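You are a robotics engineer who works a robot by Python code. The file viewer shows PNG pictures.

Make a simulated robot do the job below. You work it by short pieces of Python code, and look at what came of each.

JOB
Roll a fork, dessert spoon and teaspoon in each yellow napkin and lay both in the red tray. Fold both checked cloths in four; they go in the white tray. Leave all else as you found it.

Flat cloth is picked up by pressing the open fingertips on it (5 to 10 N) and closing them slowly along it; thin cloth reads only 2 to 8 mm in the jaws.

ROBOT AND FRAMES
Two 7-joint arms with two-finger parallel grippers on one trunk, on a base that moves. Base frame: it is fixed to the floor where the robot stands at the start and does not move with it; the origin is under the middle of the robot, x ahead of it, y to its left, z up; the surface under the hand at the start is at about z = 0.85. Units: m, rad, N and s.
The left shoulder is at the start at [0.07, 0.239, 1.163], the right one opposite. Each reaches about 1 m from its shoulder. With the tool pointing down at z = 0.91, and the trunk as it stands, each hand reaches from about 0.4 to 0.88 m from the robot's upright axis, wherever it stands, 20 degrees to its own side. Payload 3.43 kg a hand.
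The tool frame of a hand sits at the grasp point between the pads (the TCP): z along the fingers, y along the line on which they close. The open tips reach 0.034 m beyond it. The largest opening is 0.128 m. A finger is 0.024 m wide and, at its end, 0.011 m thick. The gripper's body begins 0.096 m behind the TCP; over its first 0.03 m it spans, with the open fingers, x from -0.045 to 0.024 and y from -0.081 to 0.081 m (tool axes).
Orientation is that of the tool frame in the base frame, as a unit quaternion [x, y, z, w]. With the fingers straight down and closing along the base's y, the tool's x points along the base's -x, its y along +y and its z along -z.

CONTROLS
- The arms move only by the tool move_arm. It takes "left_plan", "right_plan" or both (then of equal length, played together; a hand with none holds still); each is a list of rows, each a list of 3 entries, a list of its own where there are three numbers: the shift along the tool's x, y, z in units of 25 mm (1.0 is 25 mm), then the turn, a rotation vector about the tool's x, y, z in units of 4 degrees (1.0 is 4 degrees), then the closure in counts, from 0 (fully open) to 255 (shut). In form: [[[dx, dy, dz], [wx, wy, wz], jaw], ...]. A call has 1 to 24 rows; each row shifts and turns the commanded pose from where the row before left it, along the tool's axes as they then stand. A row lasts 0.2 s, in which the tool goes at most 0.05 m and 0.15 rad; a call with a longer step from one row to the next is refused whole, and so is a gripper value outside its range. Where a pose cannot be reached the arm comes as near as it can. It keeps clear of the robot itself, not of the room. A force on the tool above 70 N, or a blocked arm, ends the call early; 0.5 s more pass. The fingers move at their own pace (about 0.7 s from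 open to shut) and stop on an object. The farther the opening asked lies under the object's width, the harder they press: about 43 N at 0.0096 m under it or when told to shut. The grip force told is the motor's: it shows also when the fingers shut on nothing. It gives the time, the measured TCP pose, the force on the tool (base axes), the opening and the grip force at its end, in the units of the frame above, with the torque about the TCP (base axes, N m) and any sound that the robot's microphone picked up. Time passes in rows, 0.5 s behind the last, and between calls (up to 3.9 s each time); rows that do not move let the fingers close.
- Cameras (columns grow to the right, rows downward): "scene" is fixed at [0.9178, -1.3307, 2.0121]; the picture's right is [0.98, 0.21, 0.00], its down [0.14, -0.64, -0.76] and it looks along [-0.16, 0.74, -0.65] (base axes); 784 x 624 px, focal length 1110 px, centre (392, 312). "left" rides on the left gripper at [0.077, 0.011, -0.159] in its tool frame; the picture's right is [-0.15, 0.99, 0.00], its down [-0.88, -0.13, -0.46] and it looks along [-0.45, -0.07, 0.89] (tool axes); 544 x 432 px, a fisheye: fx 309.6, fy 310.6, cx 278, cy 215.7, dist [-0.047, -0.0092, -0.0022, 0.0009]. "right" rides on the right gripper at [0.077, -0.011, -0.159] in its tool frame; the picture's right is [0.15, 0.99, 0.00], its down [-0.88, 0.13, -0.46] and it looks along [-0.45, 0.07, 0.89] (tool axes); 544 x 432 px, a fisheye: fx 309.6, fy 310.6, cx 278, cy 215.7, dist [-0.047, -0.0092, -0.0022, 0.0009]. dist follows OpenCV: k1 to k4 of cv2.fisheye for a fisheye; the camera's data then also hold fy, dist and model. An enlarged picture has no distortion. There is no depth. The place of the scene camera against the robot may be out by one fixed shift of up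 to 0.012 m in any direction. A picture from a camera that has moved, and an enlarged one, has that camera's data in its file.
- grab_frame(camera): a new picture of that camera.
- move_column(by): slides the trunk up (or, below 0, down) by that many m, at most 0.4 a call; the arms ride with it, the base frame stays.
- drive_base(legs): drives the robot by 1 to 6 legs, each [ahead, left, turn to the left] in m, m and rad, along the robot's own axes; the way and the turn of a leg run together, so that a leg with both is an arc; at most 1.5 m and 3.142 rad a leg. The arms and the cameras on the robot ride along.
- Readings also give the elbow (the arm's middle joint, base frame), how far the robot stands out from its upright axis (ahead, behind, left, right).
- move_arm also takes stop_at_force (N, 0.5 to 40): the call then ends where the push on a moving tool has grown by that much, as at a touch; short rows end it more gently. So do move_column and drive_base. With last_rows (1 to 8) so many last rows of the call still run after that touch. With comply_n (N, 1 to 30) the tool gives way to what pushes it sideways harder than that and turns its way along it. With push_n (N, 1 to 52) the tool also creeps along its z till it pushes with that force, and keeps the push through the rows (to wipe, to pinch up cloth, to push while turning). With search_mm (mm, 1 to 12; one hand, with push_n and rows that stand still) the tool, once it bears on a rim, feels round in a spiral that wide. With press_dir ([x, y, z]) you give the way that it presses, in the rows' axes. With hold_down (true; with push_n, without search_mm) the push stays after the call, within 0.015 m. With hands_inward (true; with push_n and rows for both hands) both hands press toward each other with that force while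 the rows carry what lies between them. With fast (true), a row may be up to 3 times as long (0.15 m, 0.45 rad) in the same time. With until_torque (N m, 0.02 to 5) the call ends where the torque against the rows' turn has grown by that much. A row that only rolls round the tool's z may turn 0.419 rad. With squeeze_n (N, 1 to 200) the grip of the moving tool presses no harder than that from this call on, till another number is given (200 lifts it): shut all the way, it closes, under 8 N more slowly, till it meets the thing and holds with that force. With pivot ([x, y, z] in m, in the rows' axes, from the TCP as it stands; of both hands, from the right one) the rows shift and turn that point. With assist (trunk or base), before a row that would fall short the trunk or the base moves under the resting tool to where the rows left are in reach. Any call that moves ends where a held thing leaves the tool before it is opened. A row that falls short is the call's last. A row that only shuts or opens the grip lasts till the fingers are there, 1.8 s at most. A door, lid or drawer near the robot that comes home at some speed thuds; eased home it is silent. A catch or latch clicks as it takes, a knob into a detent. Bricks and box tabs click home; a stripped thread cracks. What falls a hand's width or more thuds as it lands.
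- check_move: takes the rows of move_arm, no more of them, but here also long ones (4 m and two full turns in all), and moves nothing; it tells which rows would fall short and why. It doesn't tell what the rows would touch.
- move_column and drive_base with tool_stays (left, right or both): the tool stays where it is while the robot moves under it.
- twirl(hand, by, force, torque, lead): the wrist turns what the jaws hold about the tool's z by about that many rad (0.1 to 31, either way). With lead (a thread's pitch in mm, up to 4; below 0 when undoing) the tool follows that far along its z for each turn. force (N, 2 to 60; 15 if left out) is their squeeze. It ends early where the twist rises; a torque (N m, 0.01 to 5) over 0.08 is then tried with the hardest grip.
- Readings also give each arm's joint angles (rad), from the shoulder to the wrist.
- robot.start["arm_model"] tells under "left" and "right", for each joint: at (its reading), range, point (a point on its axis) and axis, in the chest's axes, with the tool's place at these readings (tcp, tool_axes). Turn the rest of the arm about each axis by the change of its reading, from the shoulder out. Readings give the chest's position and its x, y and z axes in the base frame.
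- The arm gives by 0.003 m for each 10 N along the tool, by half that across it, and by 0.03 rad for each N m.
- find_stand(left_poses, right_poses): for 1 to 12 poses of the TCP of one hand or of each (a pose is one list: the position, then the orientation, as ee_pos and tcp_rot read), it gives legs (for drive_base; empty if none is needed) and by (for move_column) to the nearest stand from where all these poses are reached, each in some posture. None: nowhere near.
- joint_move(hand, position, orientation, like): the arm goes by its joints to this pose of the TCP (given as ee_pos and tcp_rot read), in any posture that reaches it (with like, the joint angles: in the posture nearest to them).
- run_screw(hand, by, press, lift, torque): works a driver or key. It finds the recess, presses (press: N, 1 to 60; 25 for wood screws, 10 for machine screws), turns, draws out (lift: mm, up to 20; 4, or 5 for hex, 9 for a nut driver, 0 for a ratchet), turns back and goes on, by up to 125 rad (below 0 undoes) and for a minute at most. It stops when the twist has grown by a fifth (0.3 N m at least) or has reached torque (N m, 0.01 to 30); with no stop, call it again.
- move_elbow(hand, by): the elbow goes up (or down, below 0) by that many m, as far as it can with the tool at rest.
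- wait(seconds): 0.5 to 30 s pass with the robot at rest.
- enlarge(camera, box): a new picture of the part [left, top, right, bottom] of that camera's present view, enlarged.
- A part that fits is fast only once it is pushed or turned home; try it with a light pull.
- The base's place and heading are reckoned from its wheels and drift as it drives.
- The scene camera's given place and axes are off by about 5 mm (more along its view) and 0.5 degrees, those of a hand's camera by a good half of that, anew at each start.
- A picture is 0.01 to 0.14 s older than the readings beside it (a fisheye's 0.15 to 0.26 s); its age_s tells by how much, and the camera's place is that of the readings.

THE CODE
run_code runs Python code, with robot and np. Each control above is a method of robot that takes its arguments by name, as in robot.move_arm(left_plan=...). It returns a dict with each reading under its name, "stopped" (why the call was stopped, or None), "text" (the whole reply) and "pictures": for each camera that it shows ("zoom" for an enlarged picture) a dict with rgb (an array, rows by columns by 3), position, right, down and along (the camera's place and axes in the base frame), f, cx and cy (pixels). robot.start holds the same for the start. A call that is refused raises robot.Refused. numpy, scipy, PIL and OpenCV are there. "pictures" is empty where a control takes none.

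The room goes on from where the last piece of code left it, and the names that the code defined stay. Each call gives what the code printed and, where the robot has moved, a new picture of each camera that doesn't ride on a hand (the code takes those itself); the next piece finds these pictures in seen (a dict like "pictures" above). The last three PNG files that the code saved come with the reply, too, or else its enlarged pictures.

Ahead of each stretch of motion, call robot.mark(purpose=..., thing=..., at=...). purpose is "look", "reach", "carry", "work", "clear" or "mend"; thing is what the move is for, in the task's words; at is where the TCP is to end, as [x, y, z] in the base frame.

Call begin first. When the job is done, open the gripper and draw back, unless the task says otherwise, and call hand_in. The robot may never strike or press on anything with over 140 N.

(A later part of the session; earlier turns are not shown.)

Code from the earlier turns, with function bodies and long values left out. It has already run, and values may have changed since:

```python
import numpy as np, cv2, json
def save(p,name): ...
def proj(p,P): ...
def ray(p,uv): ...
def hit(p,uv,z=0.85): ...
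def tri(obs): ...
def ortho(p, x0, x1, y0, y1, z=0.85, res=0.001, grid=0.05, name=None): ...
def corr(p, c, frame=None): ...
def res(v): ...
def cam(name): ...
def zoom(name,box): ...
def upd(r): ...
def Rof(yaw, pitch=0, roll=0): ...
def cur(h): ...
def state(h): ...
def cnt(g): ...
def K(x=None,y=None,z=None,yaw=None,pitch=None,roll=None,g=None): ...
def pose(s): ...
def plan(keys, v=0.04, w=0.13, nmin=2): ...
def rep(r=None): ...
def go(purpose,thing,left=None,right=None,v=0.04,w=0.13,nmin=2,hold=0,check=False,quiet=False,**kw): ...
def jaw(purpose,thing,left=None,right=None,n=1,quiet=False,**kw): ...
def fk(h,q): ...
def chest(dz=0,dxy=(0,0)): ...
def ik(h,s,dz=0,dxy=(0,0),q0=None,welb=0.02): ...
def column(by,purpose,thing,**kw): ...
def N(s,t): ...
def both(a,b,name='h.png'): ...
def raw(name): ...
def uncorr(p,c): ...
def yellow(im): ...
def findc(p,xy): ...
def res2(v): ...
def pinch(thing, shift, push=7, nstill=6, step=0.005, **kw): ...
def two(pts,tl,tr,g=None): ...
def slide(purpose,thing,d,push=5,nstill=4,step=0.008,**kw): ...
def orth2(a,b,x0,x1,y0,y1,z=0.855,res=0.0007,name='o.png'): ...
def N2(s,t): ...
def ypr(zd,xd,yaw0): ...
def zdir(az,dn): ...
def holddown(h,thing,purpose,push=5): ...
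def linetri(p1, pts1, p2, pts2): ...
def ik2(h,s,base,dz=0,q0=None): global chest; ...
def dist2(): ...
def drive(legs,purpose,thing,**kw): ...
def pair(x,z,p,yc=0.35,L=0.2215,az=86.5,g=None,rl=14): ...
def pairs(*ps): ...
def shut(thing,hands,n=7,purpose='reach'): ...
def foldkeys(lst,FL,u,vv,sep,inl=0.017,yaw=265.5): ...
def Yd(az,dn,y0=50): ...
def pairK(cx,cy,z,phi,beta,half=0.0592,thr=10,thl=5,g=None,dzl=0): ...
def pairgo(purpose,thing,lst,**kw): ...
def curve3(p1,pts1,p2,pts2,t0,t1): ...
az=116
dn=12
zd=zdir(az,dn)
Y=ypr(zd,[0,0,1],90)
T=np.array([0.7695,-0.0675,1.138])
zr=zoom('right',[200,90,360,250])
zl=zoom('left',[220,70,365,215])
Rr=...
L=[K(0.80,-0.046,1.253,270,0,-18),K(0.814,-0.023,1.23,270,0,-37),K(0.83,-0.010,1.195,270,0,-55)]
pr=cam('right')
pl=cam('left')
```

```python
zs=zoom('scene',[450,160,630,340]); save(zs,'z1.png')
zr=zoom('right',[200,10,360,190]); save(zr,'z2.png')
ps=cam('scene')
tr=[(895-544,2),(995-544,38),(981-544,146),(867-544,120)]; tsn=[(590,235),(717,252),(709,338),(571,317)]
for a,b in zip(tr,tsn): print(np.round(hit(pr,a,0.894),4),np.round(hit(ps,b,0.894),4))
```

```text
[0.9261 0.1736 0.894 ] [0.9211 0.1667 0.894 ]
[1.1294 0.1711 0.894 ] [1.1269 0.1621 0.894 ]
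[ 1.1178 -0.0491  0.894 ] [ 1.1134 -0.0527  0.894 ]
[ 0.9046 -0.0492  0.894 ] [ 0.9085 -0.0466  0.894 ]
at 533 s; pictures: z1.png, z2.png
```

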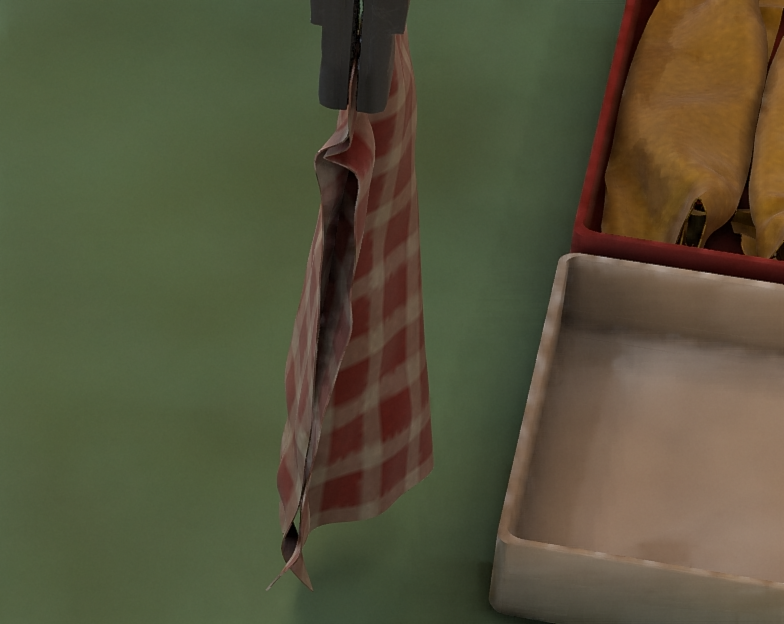

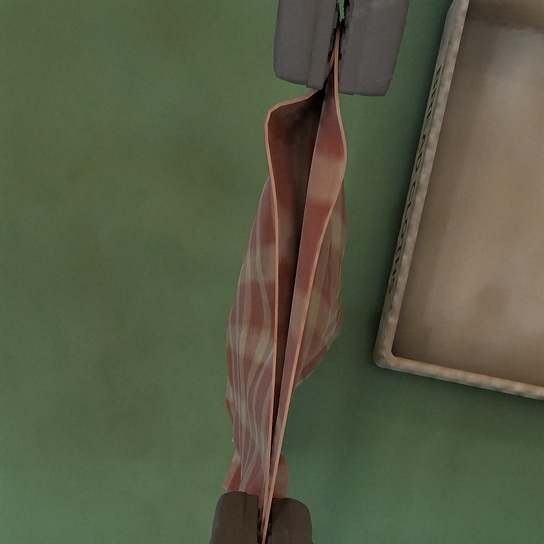

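```python
for uv,y in [((267,589),-0.135),((312,590),-0.135),((433,470),0.003)]:
    o,d=ray(zs,uv); print(np.round(o+d*(y-o[1])/d[1],4))
def stripK(cx,cy,z,beta,thl=52,phi=86,half=0.0532,thr=12,up=0.02,g=None):
    ph=np.radians(phi); e=np.array([np.cos(ph),np.sin(ph),0]); f=np.array([np.sin(ph),-np.cos(ph),0]); b=np.radians(beta)
    d=np.array([0,0,-np.cos(b)])+f*np.sin(b); c=np.array([cx,cy,z])
    zl_=d*np.cos(np.radians(thl))-e*np.sin(np.radians(thl)); zr_=d*np.cos(np.radians(thr))+e*np.sin(np.radians(thr))
    return K(*(c+half*e-up*d),*ypr(zl_,-e,180+phi),g),K(*(c-half*e),*ypr(zr_,e,phi),g)
def stripgo(purpose,thing,lst,**kw):
    ks=[stripK(*a) for a in lst]
    return go(purpose,thing,left=[k[0] for k in ks],right=[k[1] for k in ks],**kw)
for a in [(0.885,0.069,1.14,5),(0.97,0.063,1.115,18),(1.06,0.057,1.01,38),(1.075,0.056,0.985,40),(1.03,0.059,0.965,40),(0.98,0.062,0.88,40,46)]:
    l,r_=stripK(*a); print(a,ik('left',l[:6]),ik('right',r_[:6]))
```

```text
[ 0.8156 -0.135   0.9286]
[ 0.8343 -0.135   0.9314]
[0.8747 0.003  0.8898]
(0.885, 0.069, 1.14, 5) (np.float64(0.0), array([ 1.64,  0.99, -1.55,  1.39, -0.7 ,  1.32, -1.36]), array([0.565, 0.434, 1.296])) (np.float64(0.0), array([ 2.03, -0.05, -1.97,  1.25, -1.  ,  1.13, -0.36]), array([ 0.694, -0.332,  1.456]))
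(0.97, 0.063, 1.115, 18) (np.float64(0.0), array([ 1.58,  0.88, -1.54,  1.2 , -0.7 ,  1.21, -1.64]), array([0.601, 0.405, 1.281])) (np.float64(0.0), array([ 2.  , -0.09, -2.06,  1.17, -1.18,  0.98, -0.37]), array([ 0.7  , -0.317,  1.438]))
(1.06, 0.057, 1.01, 38) (np.float64(0.0), array([ 1.35,  0.75, -1.48,  0.96, -0.61,  1.  , -2.19]), array([0.631, 0.364, 1.208])) (np.float64(0.0), array([ 1.83, -0.16, -2.26,  1.15, -1.75,  0.7 ,  0.  ]), array([ 0.717, -0.292,  1.364]))
(1.075, 0.056, 0.985, 40) (np.float64(0.001), array([ 1.31,  0.7 , -1.46,  0.85, -0.58,  1.01, -2.29]), array([0.642, 0.345, 1.19 ])) (np.float64(0.0), array([ 1.77, -0.18, -2.28,  1.09, -1.82,  0.67,  0.03]), array([ 0.72 , -0.285,  1.34 ]))
(1.03, 0.059, 0.965, 40) (np.float64(0.0), array([ 1.27,  0.83, -1.49,  1.09, -0.58,  0.89, -2.27]), array([0.604, 0.387, 1.185])) (np.float64(0.0), array([ 1.77, -0.15, -2.25,  1.27, -2.02,  0.75,  0.25]), array([ 0.723, -0.297,  1.341]))
(0.98, 0.062, 0.88, 40, 46) (np.float64(0.0), array([ 1.16,  0.92, -1.55,  1.31, -0.64,  0.63, -2.28]), array([0.565, 0.416, 1.163])) (np.float64(0.001), array([ 1.65, -0.16, -2.28,  1.36, -2.27,  0.82,  0.49]), array([ 0.726, -0.292,  1.288]))
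at 533 s; pictures: none, as the robot has not moved
```

```python
print(tri([(zs,(267,589)),(zr,(224,488))])); print(tri([(zs,(433,470)),(zr,(342,333))])); print(tri([(zs,(312,590)),(zr,(287,495))]))
lst=[(0.85,-0.0,1.168,0,55,88),(0.872,0.066,1.145,4),(0.92,0.067,1.122,11),(0.97,0.063,1.115,18),(1.0,0.061,1.09,25)]
stripgo('carry','red checked cloth',lst,check=True,v=0.025)
stripgo('carry','red checked cloth',lst,v=0.025)
pr=cam('right'); pl=cam('left'); both(pl,pr)
```

```text
(array([ 0.81668184, -0.1335292 ,  0.9273006 ]), [np.float64(0.0012222810308304363), np.float64(0.001222281030830576)])
(array([ 0.87610531, -0.0325828 ,  0.91953784]), [np.float64(0.00045054176445625215), np.float64(0.00045054176445614617)])
(array([ 0.84569058, -0.13318202,  0.93177311]), [np.float64(0.011491320994189376), np.float64(0.011491320994189386)])
13 rows; every row is in reach
left joints allow a turn about the tool's z of: [1.396, -5.236] | right joints allow a turn about the tool's z of: [3.491, -2.618]
l tip [0.9953 0.114  1.1092] ypr [263.7  19.8 -53.2] gap 0.002 gF 42.8 F [0.5, -2.5, -0.8] elb [0.604, 0.398, 1.248] q [ 1.45  0.87 -1.38  1.19 -0.81  1.16 -1.72]
r tip [0.9965 0.0065 1.0884] ypr [86.  25.4 10.3] gap 0.0022 gF 43.4 F [1.2, 0.1, 0.3] elb [0.697, -0.3121, 1.438] q [ 2.   -0.11 -2.17  1.22 -1.28  0.83 -0.27]
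at 537 s; pictures: scene, h.png
```

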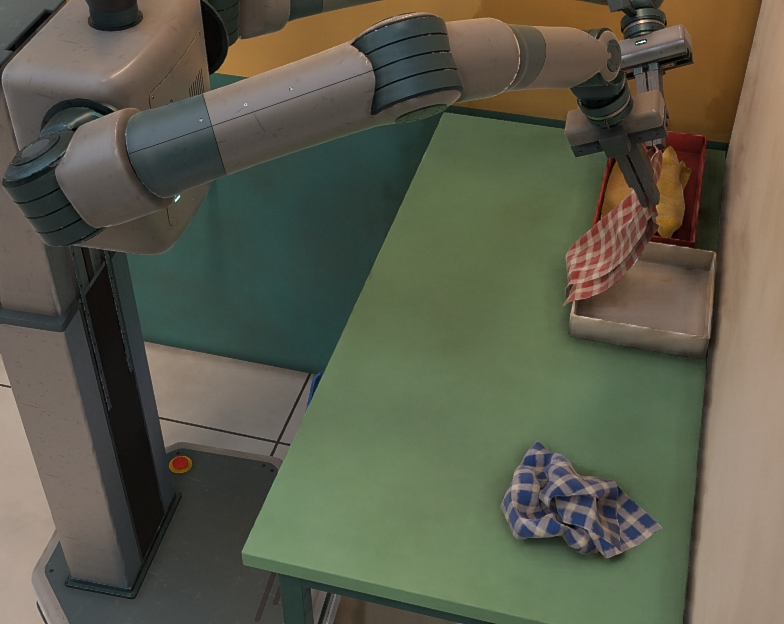

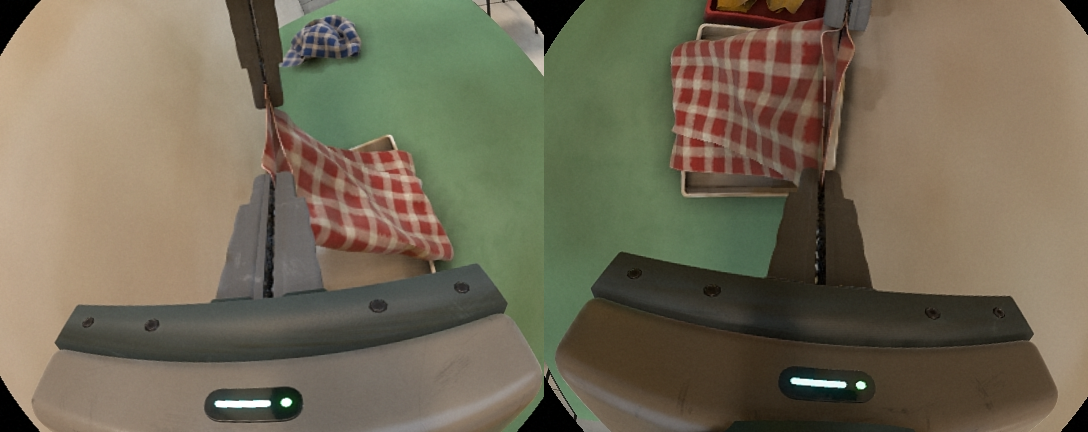

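```python
zs=zoom('scene',[540,170,720,350]); save(zs,'z1.png')
zr=zoom('right',[105,0,325,215]); zl=zoom('left',[260,80,470,290]); both(zl,zr)
orth2(pl,pr,0.85,1.15,-0.08,0.2,0.895,0.0006)
```

```text
at 537 s; pictures: z1.png, h.png, o.png
```

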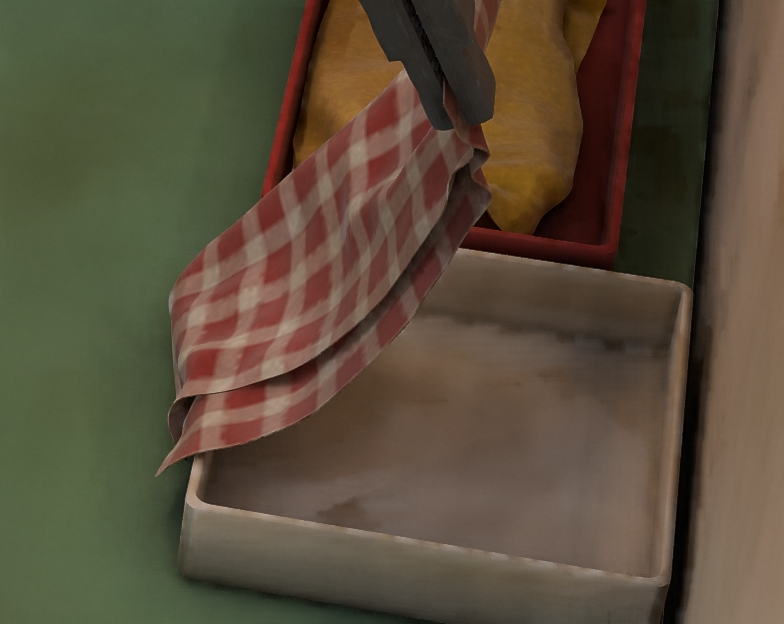

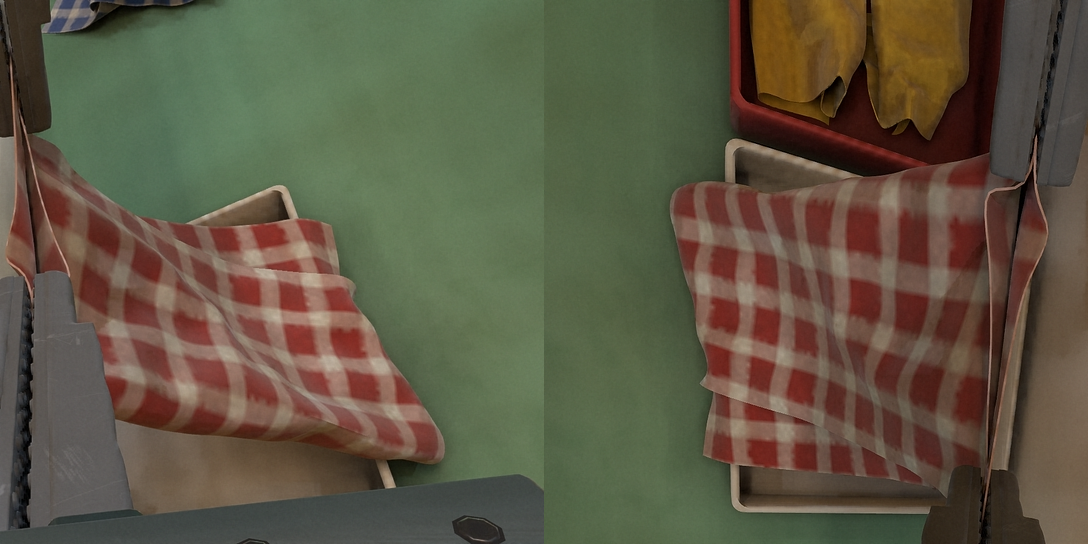

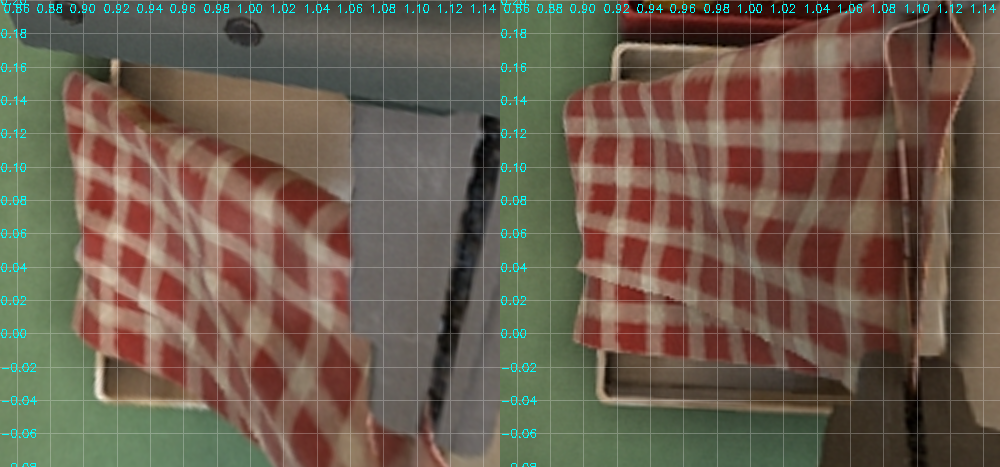

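```python
lst=[(0.985,0.062,1.135,16,56,86,0.0515),(0.965,0.063,1.165,8,58,88,0.05),(0.955,0.064,1.135,6,58,90,0.05)]
stripgo('carry','red checked cloth',lst,v=0.018,hold=4)
pr=cam('right'); pl=cam('left'); both(pl,pr)
zs=zoom('scene',[540,160,720,340]); save(zs,'z1.png')
zr=zoom('right',[190,10,370,190]); save(zr,'z2.png')
```

```text
left joints allow a turn about the tool's z of: [1.745, -4.887] | right joints allow a turn about the tool's z of: [3.84, -2.443]
l tip [0.9531 0.1145 1.1545] ypr [269.7   6.  -58.3] gap 0.002 gF 42.3 F [0.4, -2.3, -1.5] elb [0.601, 0.403, 1.269] q [ 1.52  0.88 -1.41  1.17 -0.68  1.33 -1.43]
r tip [0.9551 0.0137 1.1348] ypr [89.8  6.2 12. ] gap 0.0021 gF 43.1 F [1.0, 0.2, 1.0] elb [0.704, -0.306, 1.42] q [ 1.94 -0.12 -1.96  0.94 -0.99  1.23 -0.63]
at 541 s; pictures: scene, h.png, z1.png, z2.png
```

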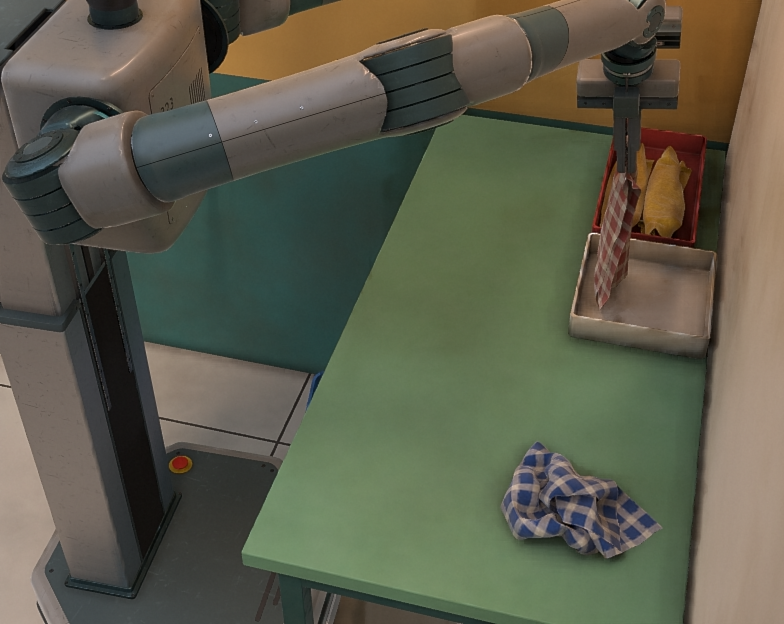

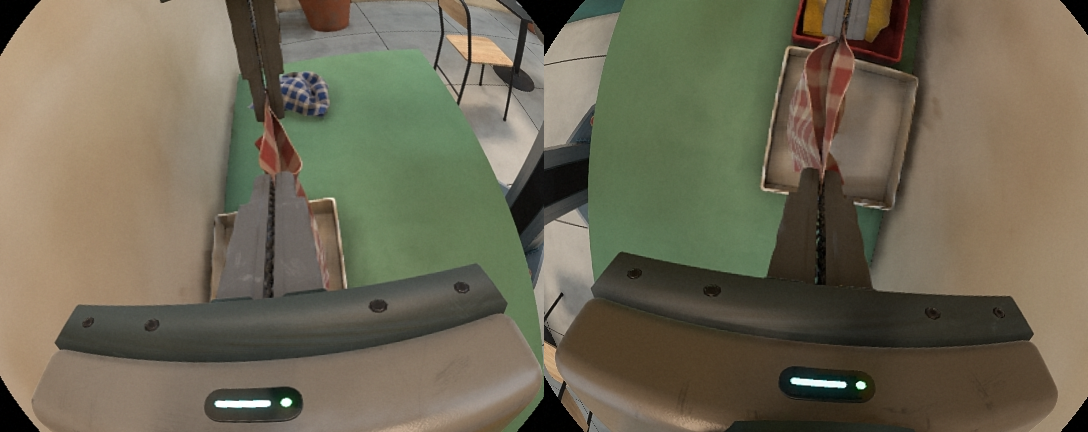

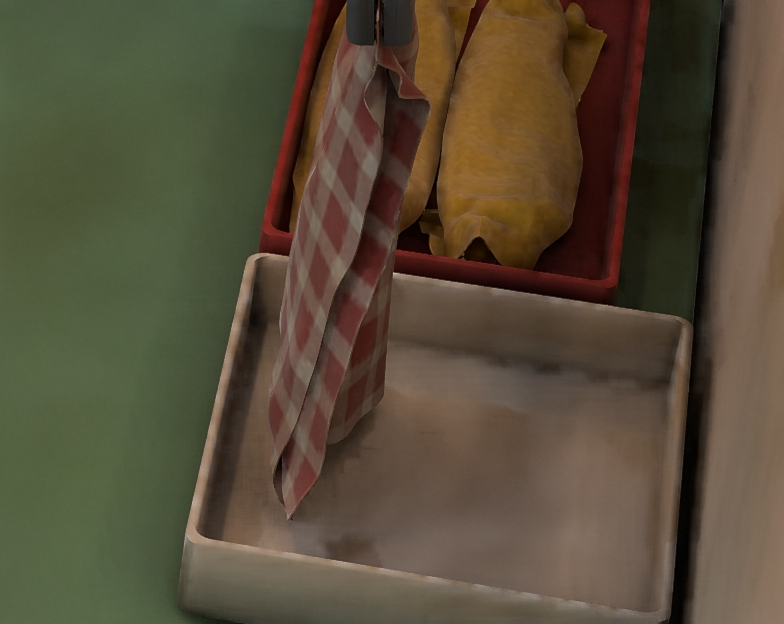

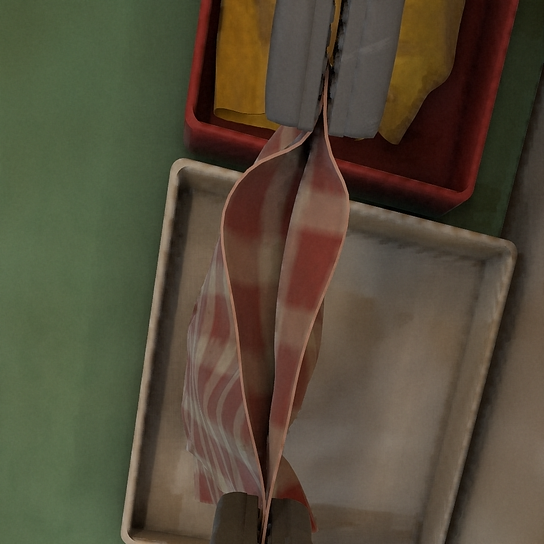

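```python
rep()
print('open corner',tri([(zs,(290,519)),(zr,(200,502))]))
print('spine bottom',tri([(zs,(383,395)),(zr,(324,325))]))
print('mid bottom',tri([(zs,(335,443)),(zr,(285,440))]))
zs2=zoom('scene',[580,250,650,320]); save(zs2,'z1.png')
zr2=zoom('right',[230,110,310,190]); zl2=zoom('left',[270,200,380,310]); both(zl2,zr2)
```

```text
l tip [0.9531 0.1145 1.1545] ypr [269.7   6.  -58.3] gap 0.002 gF 42.3 F [0.4, -2.3, -1.5] elb [0.601, 0.403, 1.269] q [ 1.52  0.88 -1.41  1.17 -0.68  1.33 -1.43]
r tip [0.9551 0.0137 1.1348] ypr [89.8  6.2 12. ] gap 0.0021 gF 43.1 F [1.0, 0.2, 1.0] elb [0.704, -0.306, 1.42] q [ 1.94 -0.12 -1.96  0.94 -0.99  1.23 -0.63]
open corner (array([ 0.95331281, -0.011568  ,  0.88656777]), [np.float64(0.0017108915834281092), np.float64(0.0017108915834281183)])
spine bottom (array([1.00342712, 0.10272122, 0.87727077]), [np.float64(0.015377090615787885), np.float64(0.015377090615787604)])
mid bottom (array([0.98385108, 0.03241307, 0.90131826]), [np.float64(0.016759351941903786), np.float64(0.016759351941903994)])
at 541 s; pictures: z1.png, h.png
```

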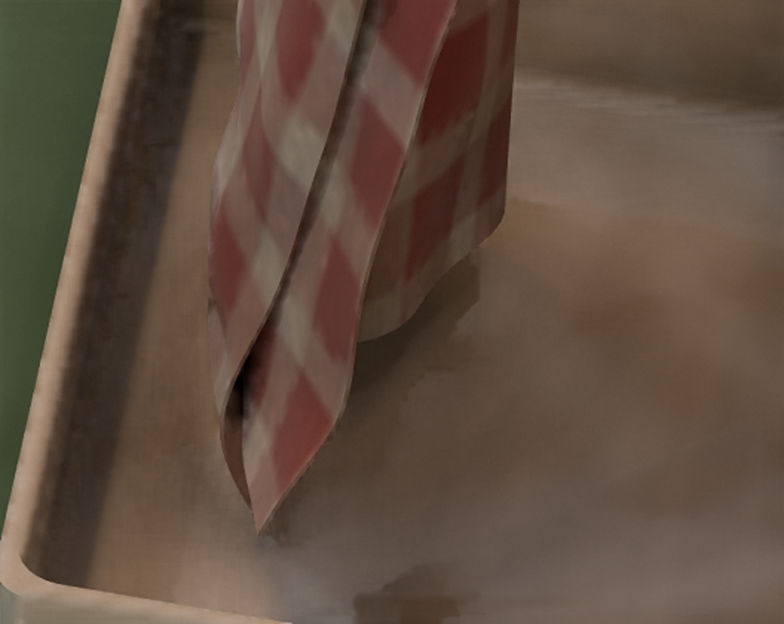

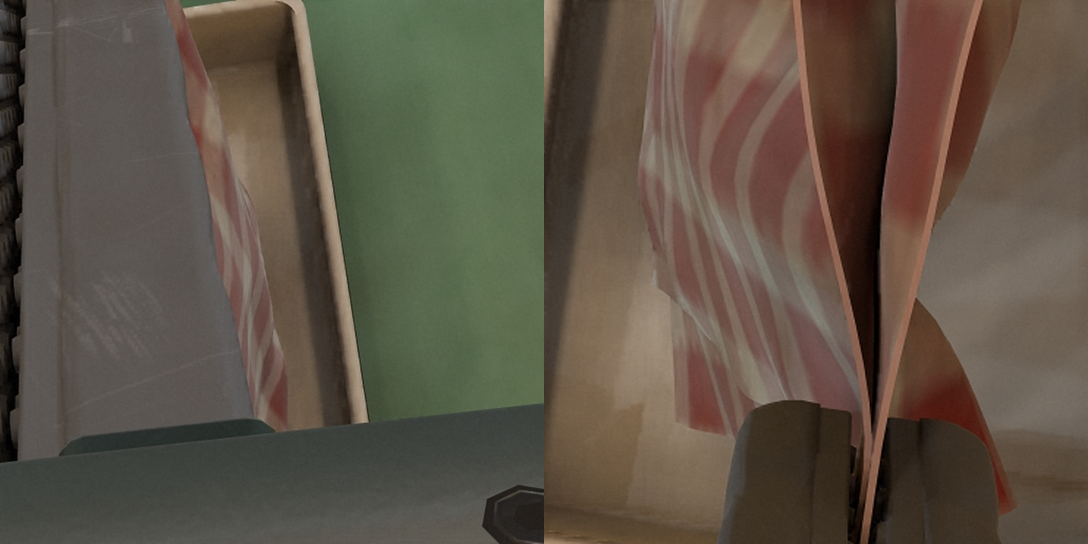

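```python
print('upper corner',tri([(zs2,(222,425)),(zr2,(113,285))]),'lower',tri([(zs2,(259,535)),(zr2,(133,420))]))
go('carry','red checked cloth',left=[K(0.946,0.116,1.1545,272,5,-52)],right=[K(0.948,0.0135,1.119,92,5,18)],v=0.008,hold=4,quiet=True)
zs=zoom('scene',[540,160,720,340]); save(zs,'z1.png')
zs2=zoom('scene',[575,250,645,320]); save(zs2,'z2.png')
zr2=zoom('right',[215,100,315,200]); zr=zoom('right',[190,10,370,190]); both(zr,zr2)
```

```text
upper corner (array([0.94338081, 0.0193148 , 0.88363637]), [np.float64(0.0007734148563373812), np.float64(0.0007734148563371603)]) lower (array([ 0.95145746, -0.01020756,  0.88459272]), [np.float64(0.0004986756894697533), np.float64(0.0004986756894696984)])
at 543 s; pictures: scene, z1.png, z2.png, h.png
```

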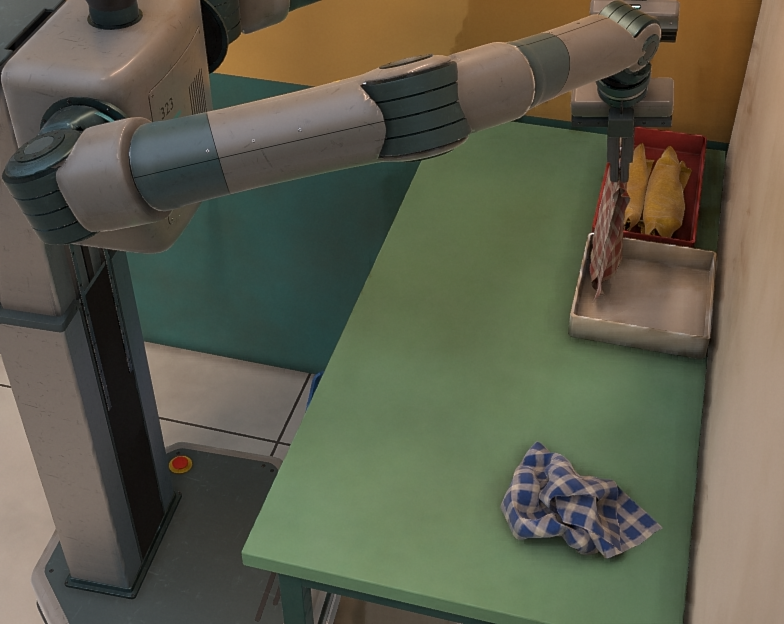

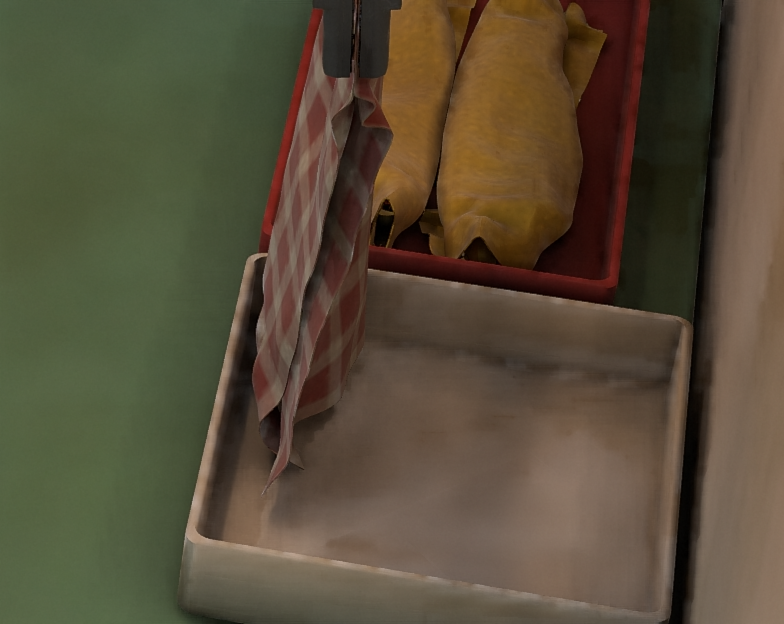

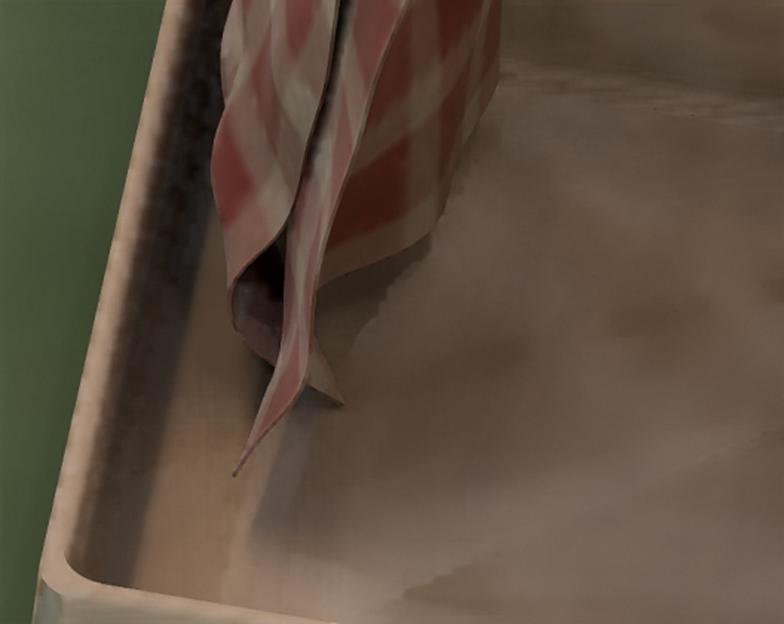

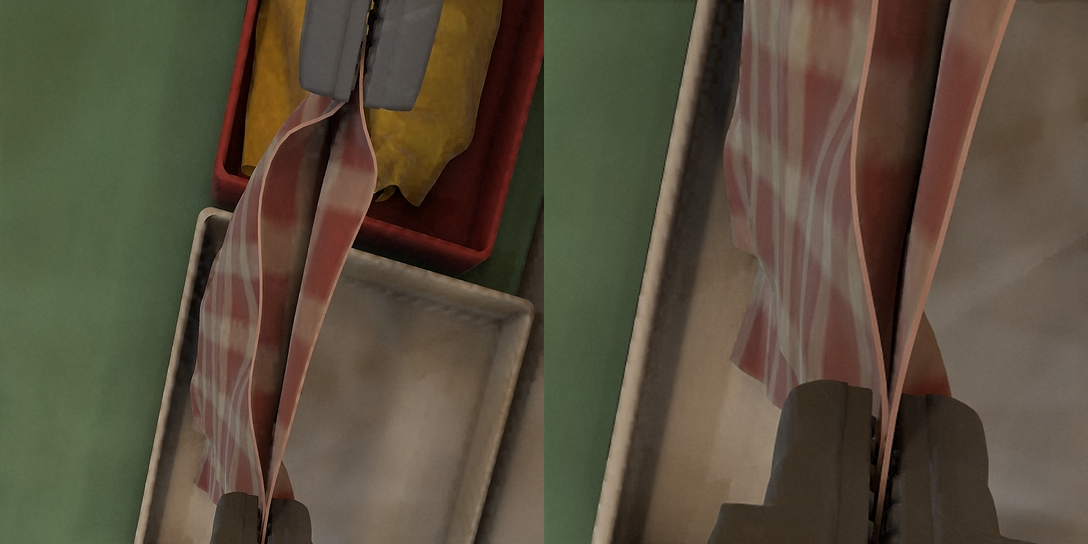

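```python
lst=[(0.930,0.063,1.118,3,56,95,0.052,13,0.023),(0.934,0.063,1.100,5,56,93,0.0525,13,0.023),(0.962,0.062,1.092,10,55,89,0.053,13,0.023),(0.997,0.061,1.06,20,54,86,0.053,13,0.023),(1.035,0.058,1.02,32,52,86,0.053,13,0.023)]
stripgo('work','red checked cloth',lst,check=True,v=0.016)
stripgo('work','red checked cloth',lst,v=0.016)
pr=cam('right'); pl=cam('left'); both(pl,pr)
zs=zoom('scene',[555,200,725,360]); save(zs,'z1.png')
orth2(pl,pr,0.88,1.15,-0.08,0.2,0.86,0.00055)
```

```text
13 rows; every row is in reach
left joints allow a turn about the tool's z of: [1.047, -5.585] | right joints allow a turn about the tool's z of: [3.142, -2.793]
l tip [1.0258 0.1121 1.0392] ypr [264.4  27.3 -53.8] gap 0.002 gF 43.2 F [0.4, -2.8, -0.7] elb [0.614, 0.381, 1.206] q [ 1.32  0.81 -1.35  1.09 -0.78  1.06 -1.95]
r tip [1.0312 0.0053 1.02  ] ypr [86.6 32.6 10.9] gap 0.0022 gF 43.3 F [1.2, 0.0, 0.6] elb [0.716, -0.31, 1.382] q [ 1.87 -0.12 -2.2   1.21 -1.61  0.74 -0.09]
at 546 s; pictures: scene, h.png, z1.png, o.png
```

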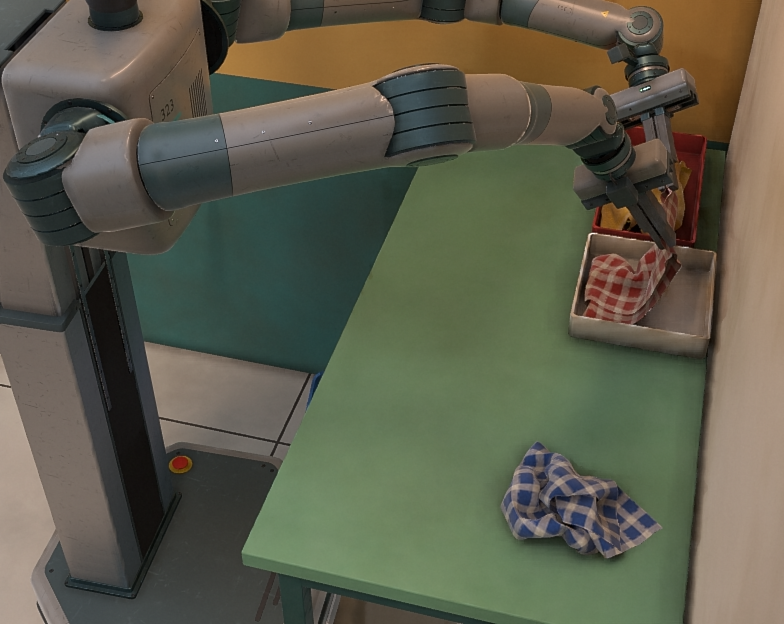

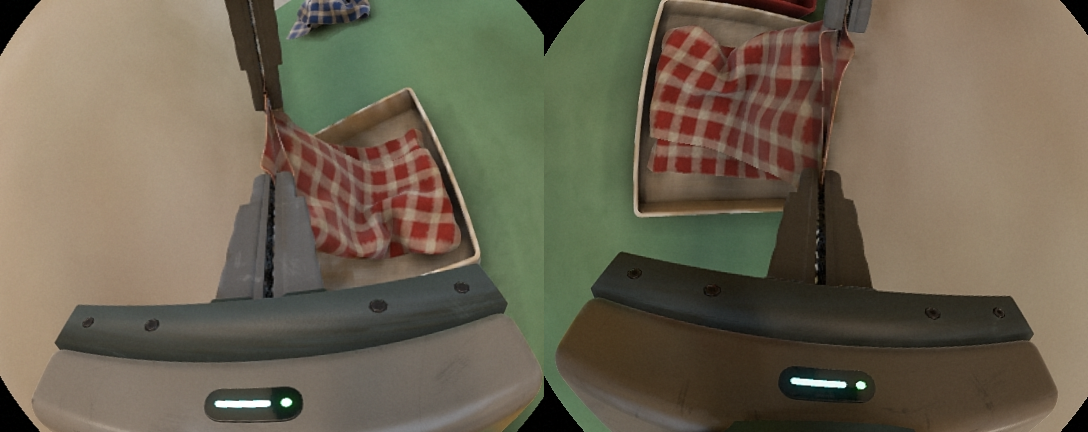

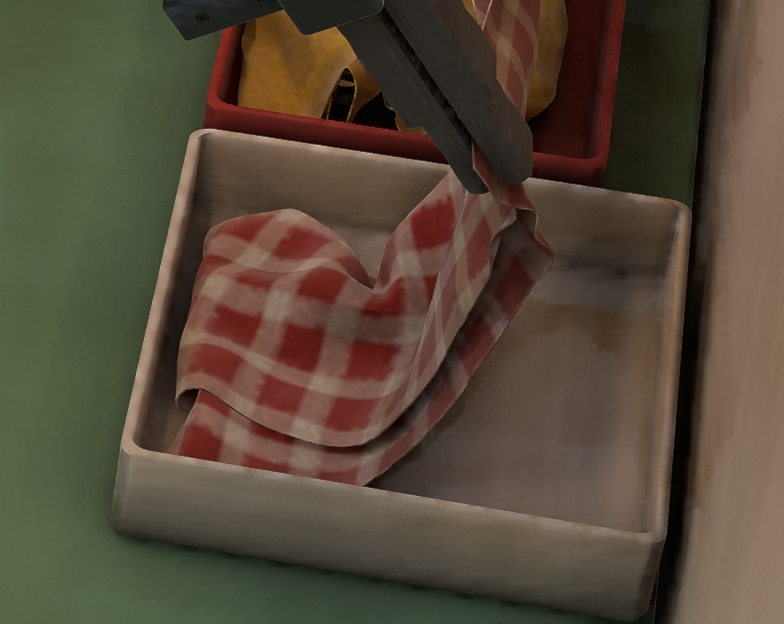

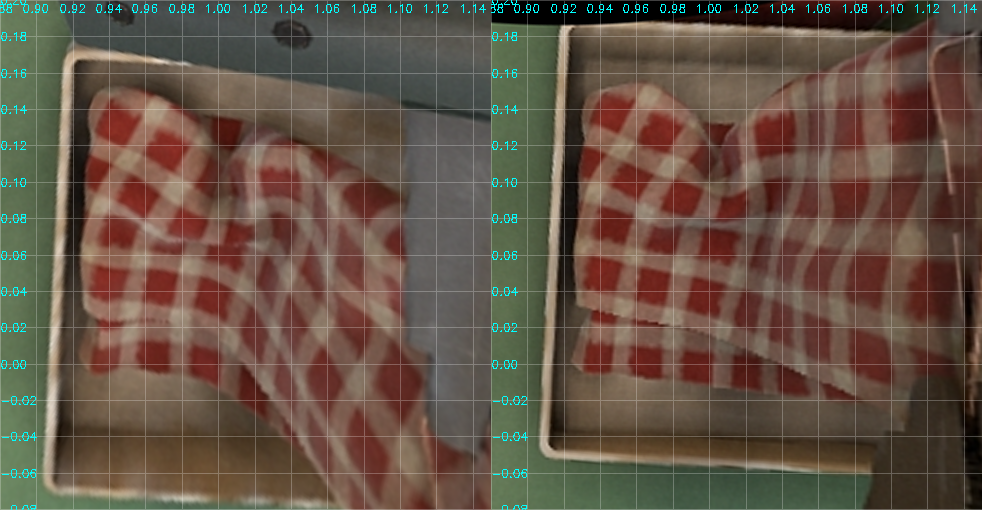

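```python
lst=[(1.0,0.06,1.10,22,54,86,0.052),(0.95,0.055,1.19,10,55,87,0.052),(0.87,-0.02,1.245,2,55,88,0.052)]
stripgo('mend','red checked cloth',lst,v=0.035,quiet=True)
go('mend','red checked cloth',left=[K(g=0.022)],nmin=2,quiet=True)
L=[K(0.86,0.065,1.27,268,0,-58,0.03),K(0.82,0.06,1.19,270,0,-66,0.034),K(0.79,0.02,1.10,270,0,-72,0.034)]
Rr=[K(0.855,-0.095,1.26,80,1,9),K(0.82,-0.16,1.30,25,0,3),K(0.79,-0.2,1.32,-35,0,0)]
go('mend','red checked cloth',left=L,right=Rr,check=True)
go('mend','red checked cloth',left=L,right=Rr,hold=3)
pr=cam('right'); pl=cam('left'); both(pl,pr)
zs=zoom('scene',[400,110,640,330]); save(zs,'z1.png')
```

```text
18 rows; every row is in reach
left joints allow a turn about the tool's z of: [2.094, -5.061] | right joints allow a turn about the tool's z of: [1.745, -4.887]
l tip [0.7903 0.0196 1.0995] ypr [270.5   0.6 -71.8] gap 0.0337 gF 0.1 F [1.1, -2.8, -1.6] elb [0.508, 0.466, 1.223] q [ 1.29  1.13 -1.45  1.84 -0.49  0.87 -1.43]
r tip [ 0.7904 -0.2002  1.3203] ypr [-34.9  -0.3   0.1] gap 0.0021 gF 42.9 F [0.3, -0.6, 0.8] elb [0.567, -0.46, 1.611] q [ 2.52  0.24 -2.17  1.52 -0.63  1.44  1.53]
at 557 s; pictures: scene, h.png, z1.png
```

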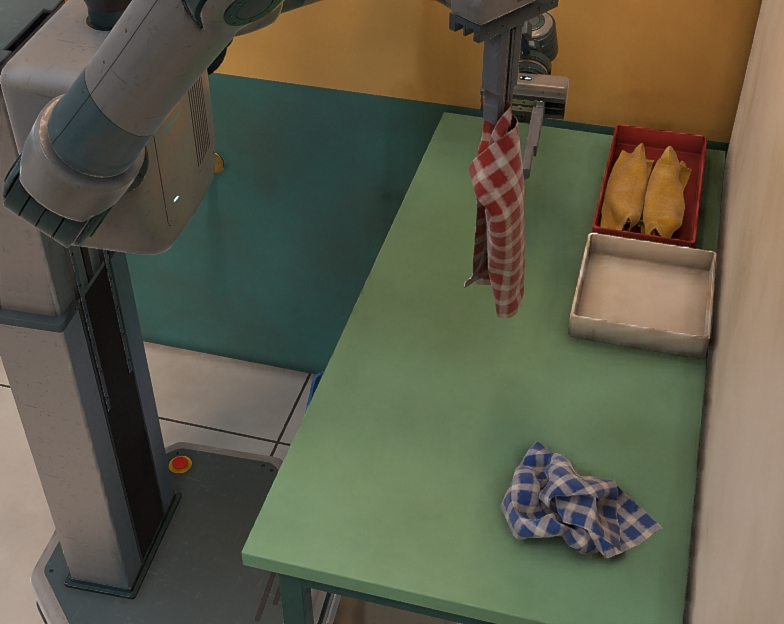

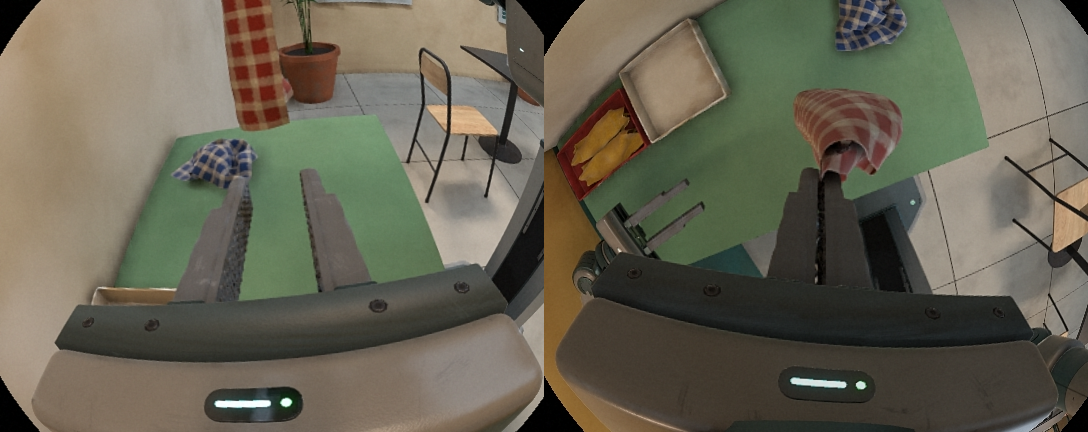

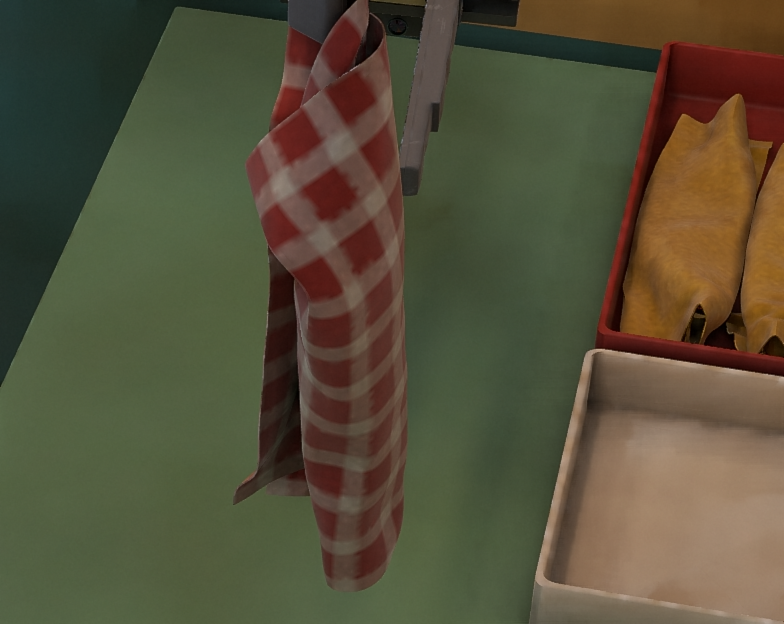

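```python
rep()
zs=zoom('scene',[445,240,535,330]); save(zs,'z1.png')
zl=zoom('left',[205,30,315,140]); zr=zoom('right',[240,75,370,205]); both(zl,zr)
```

```text
l tip [0.7903 0.0196 1.0995] ypr [270.5   0.6 -71.8] gap 0.0337 gF 0.1 F [1.1, -2.8, -1.6] elb [0.508, 0.466, 1.223] q [ 1.29  1.13 -1.45  1.84 -0.49  0.87 -1.43]
r tip [ 0.7904 -0.2002  1.3203] ypr [-34.9  -0.3   0.1] gap 0.0021 gF 42.9 F [0.3, -0.6, 0.8] elb [0.567, -0.46, 1.611] q [ 2.52  0.24 -2.17  1.52 -0.63  1.44  1.53]
at 557 s; pictures: z1.png, h.png
```

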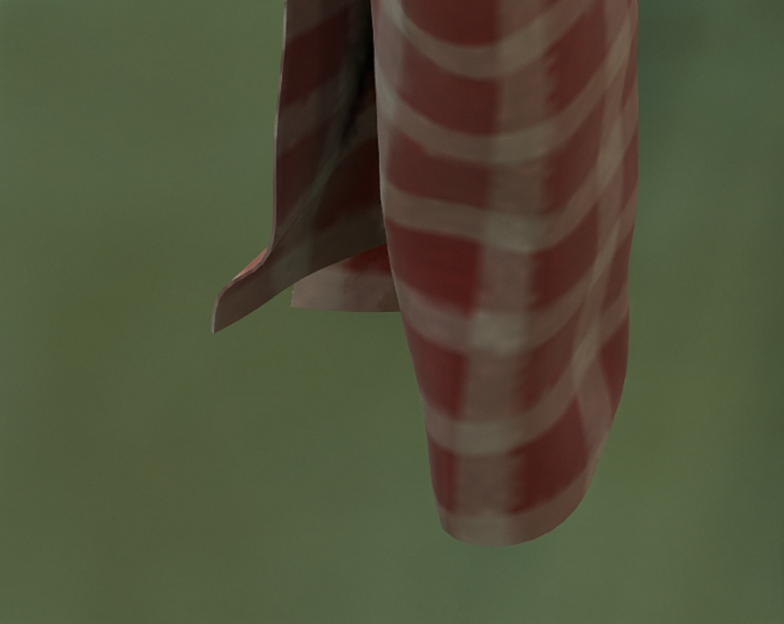

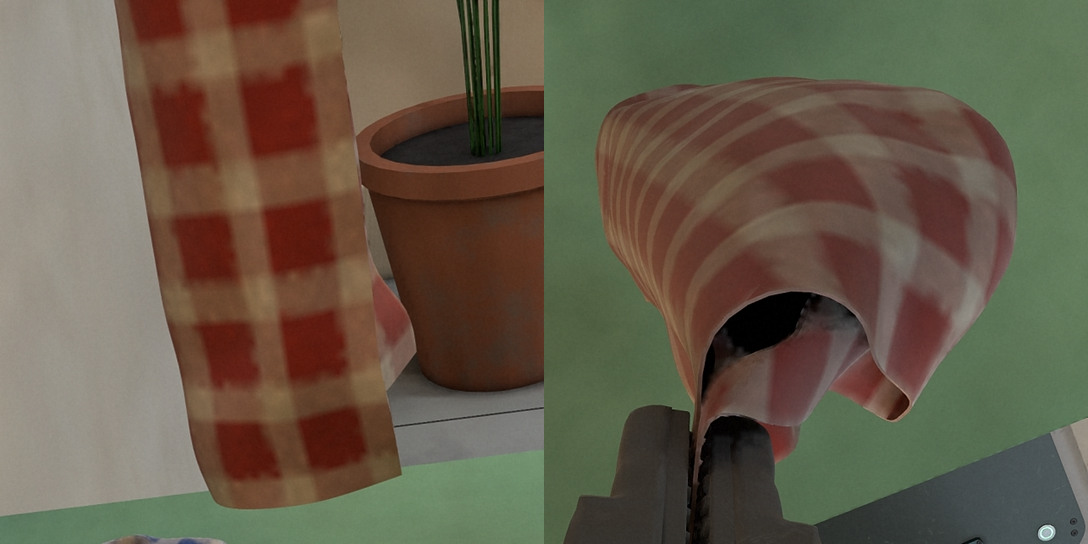

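```python
print('BL',tri([(zs,(291,306)),(zl,(401,475))]))
print('BR',tri([(zs,(213,333)),(zl,(416,352))]), tri([(zs,(213,333)),(zl,(416,352)),(zr,(238,461))]))
print('BL lower edge',curve3(zs,[(291,306),(320,309),(360,311),(395,311)],zl,[(401,475),(340,497),(290,506),(235,508),(215,495)],1.38,1.6))
print('BR edge',curve3(zs,[(213,333),(216,298),(245,270),(270,250),(275,150),(283,30)],zl,[(416,352),(410,318),(378,270),(368,240),(358,160),(345,60),(340,0)],1.38,1.6))
for uv in [(401,475),(388,395),(374,290),(360,190),(345,60)]:
    o,d=ray(zl,uv); print(uv,np.round(o+d*(-0.185-o[1])/d[1],4))
```

```text
BL (array([ 0.7748981 , -0.17611648,  1.04153919]), [np.float64(9.405018009709106e-06), np.float64(9.405018009668715e-06)])
BR (array([ 0.7645391 , -0.21505845,  1.06470908]), [np.float64(0.0001793006527869053), np.float64(0.00017930065278718826)]) (array([ 0.74214474, -0.20160445,  1.07499079]), [np.float64(0.027601921460966596), np.float64(0.023120417721035458), np.float64(0.04894396645881312)])
BL lower edge [[ 0.7749 -0.176   1.0414  0.5415]
 [ 0.7805 -0.1751  1.0409  0.11  ]
 [ 0.7883 -0.1735  1.0403  0.677 ]
 [ 0.795  -0.1713  1.0397  0.1573]]
BR edge [[ 0.7662 -0.2267  1.0744  0.168 ]
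 [ 0.7653 -0.2178  1.0757  0.0272]
 [ 0.7755 -0.2571  1.1158  0.011 ]
 [ 0.7764 -0.2287  1.098   2.3915]
 [ 0.7757 -0.2233  1.1176  0.0703]
 [ 0.7758 -0.2219  1.1446  0.0632]]
(401, 475) [ 0.7748 -0.185   1.0368]
(388, 395) [ 0.7758 -0.185   1.0651]
(374, 290) [ 0.776  -0.185   1.0982]
(360, 190) [ 0.7764 -0.185   1.126 ]
(345, 60) [ 0.776  -0.185   1.1578]
at 557 s; pictures: none, as the robot has not moved
```

```python
az=-63; dn=14; zd=zdir(az,dn); Y=ypr(zd,[0,0,1],290); print(Y)
T=np.array([0.8186,-0.197,1.055])
L=[K(*(T-0.085*zd),*Y,0.03)]; Rr=[K(0.7904,-0.2002,1.32,-110,0,0)]
go('mend','red checked cloth',left=L,right=Rr,check=True)
go('mend','red checked cloth',left=L,right=Rr,hold=4)
zs=zoom('scene',[450,220,560,330]); save(zs,'z1.png')
zl=zoom('left',[190,40,370,220]); zr=zoom('right',[220,75,370,225]); both(zl,zr)
```

```text
[np.float64(334.6017045510906), np.float64(61.22475648994548), np.float64(-59.83020046986649)]
13 rows; every row is in reach
left joints allow a turn about the tool's z of: [2.443, -6.283] | right joints allow a turn about the tool's z of: [0.349, -6.283]
l tip [ 0.7808 -0.1232  1.0765] ypr [335.2  61.4 -60. ] gap 0.0308 gF 0.0 F [0.9, -2.2, -1.2] elb [0.603, 0.399, 1.31] q [ 1.75  0.85 -2.26  2.31 -0.83 -0.44 -0.9 ]
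r tip [ 0.7916 -0.2007  1.3206] ypr [-110.     0.3    0. ] gap 0.0021 gF 42.9 F [0.5, 0.5, 0.6] elb [0.549, -0.443, 1.627] q [ 2.58  0.19 -2.28  1.52 -0.55  1.38  2.77]
at 560 s; pictures: scene, z1.png, h.png
```

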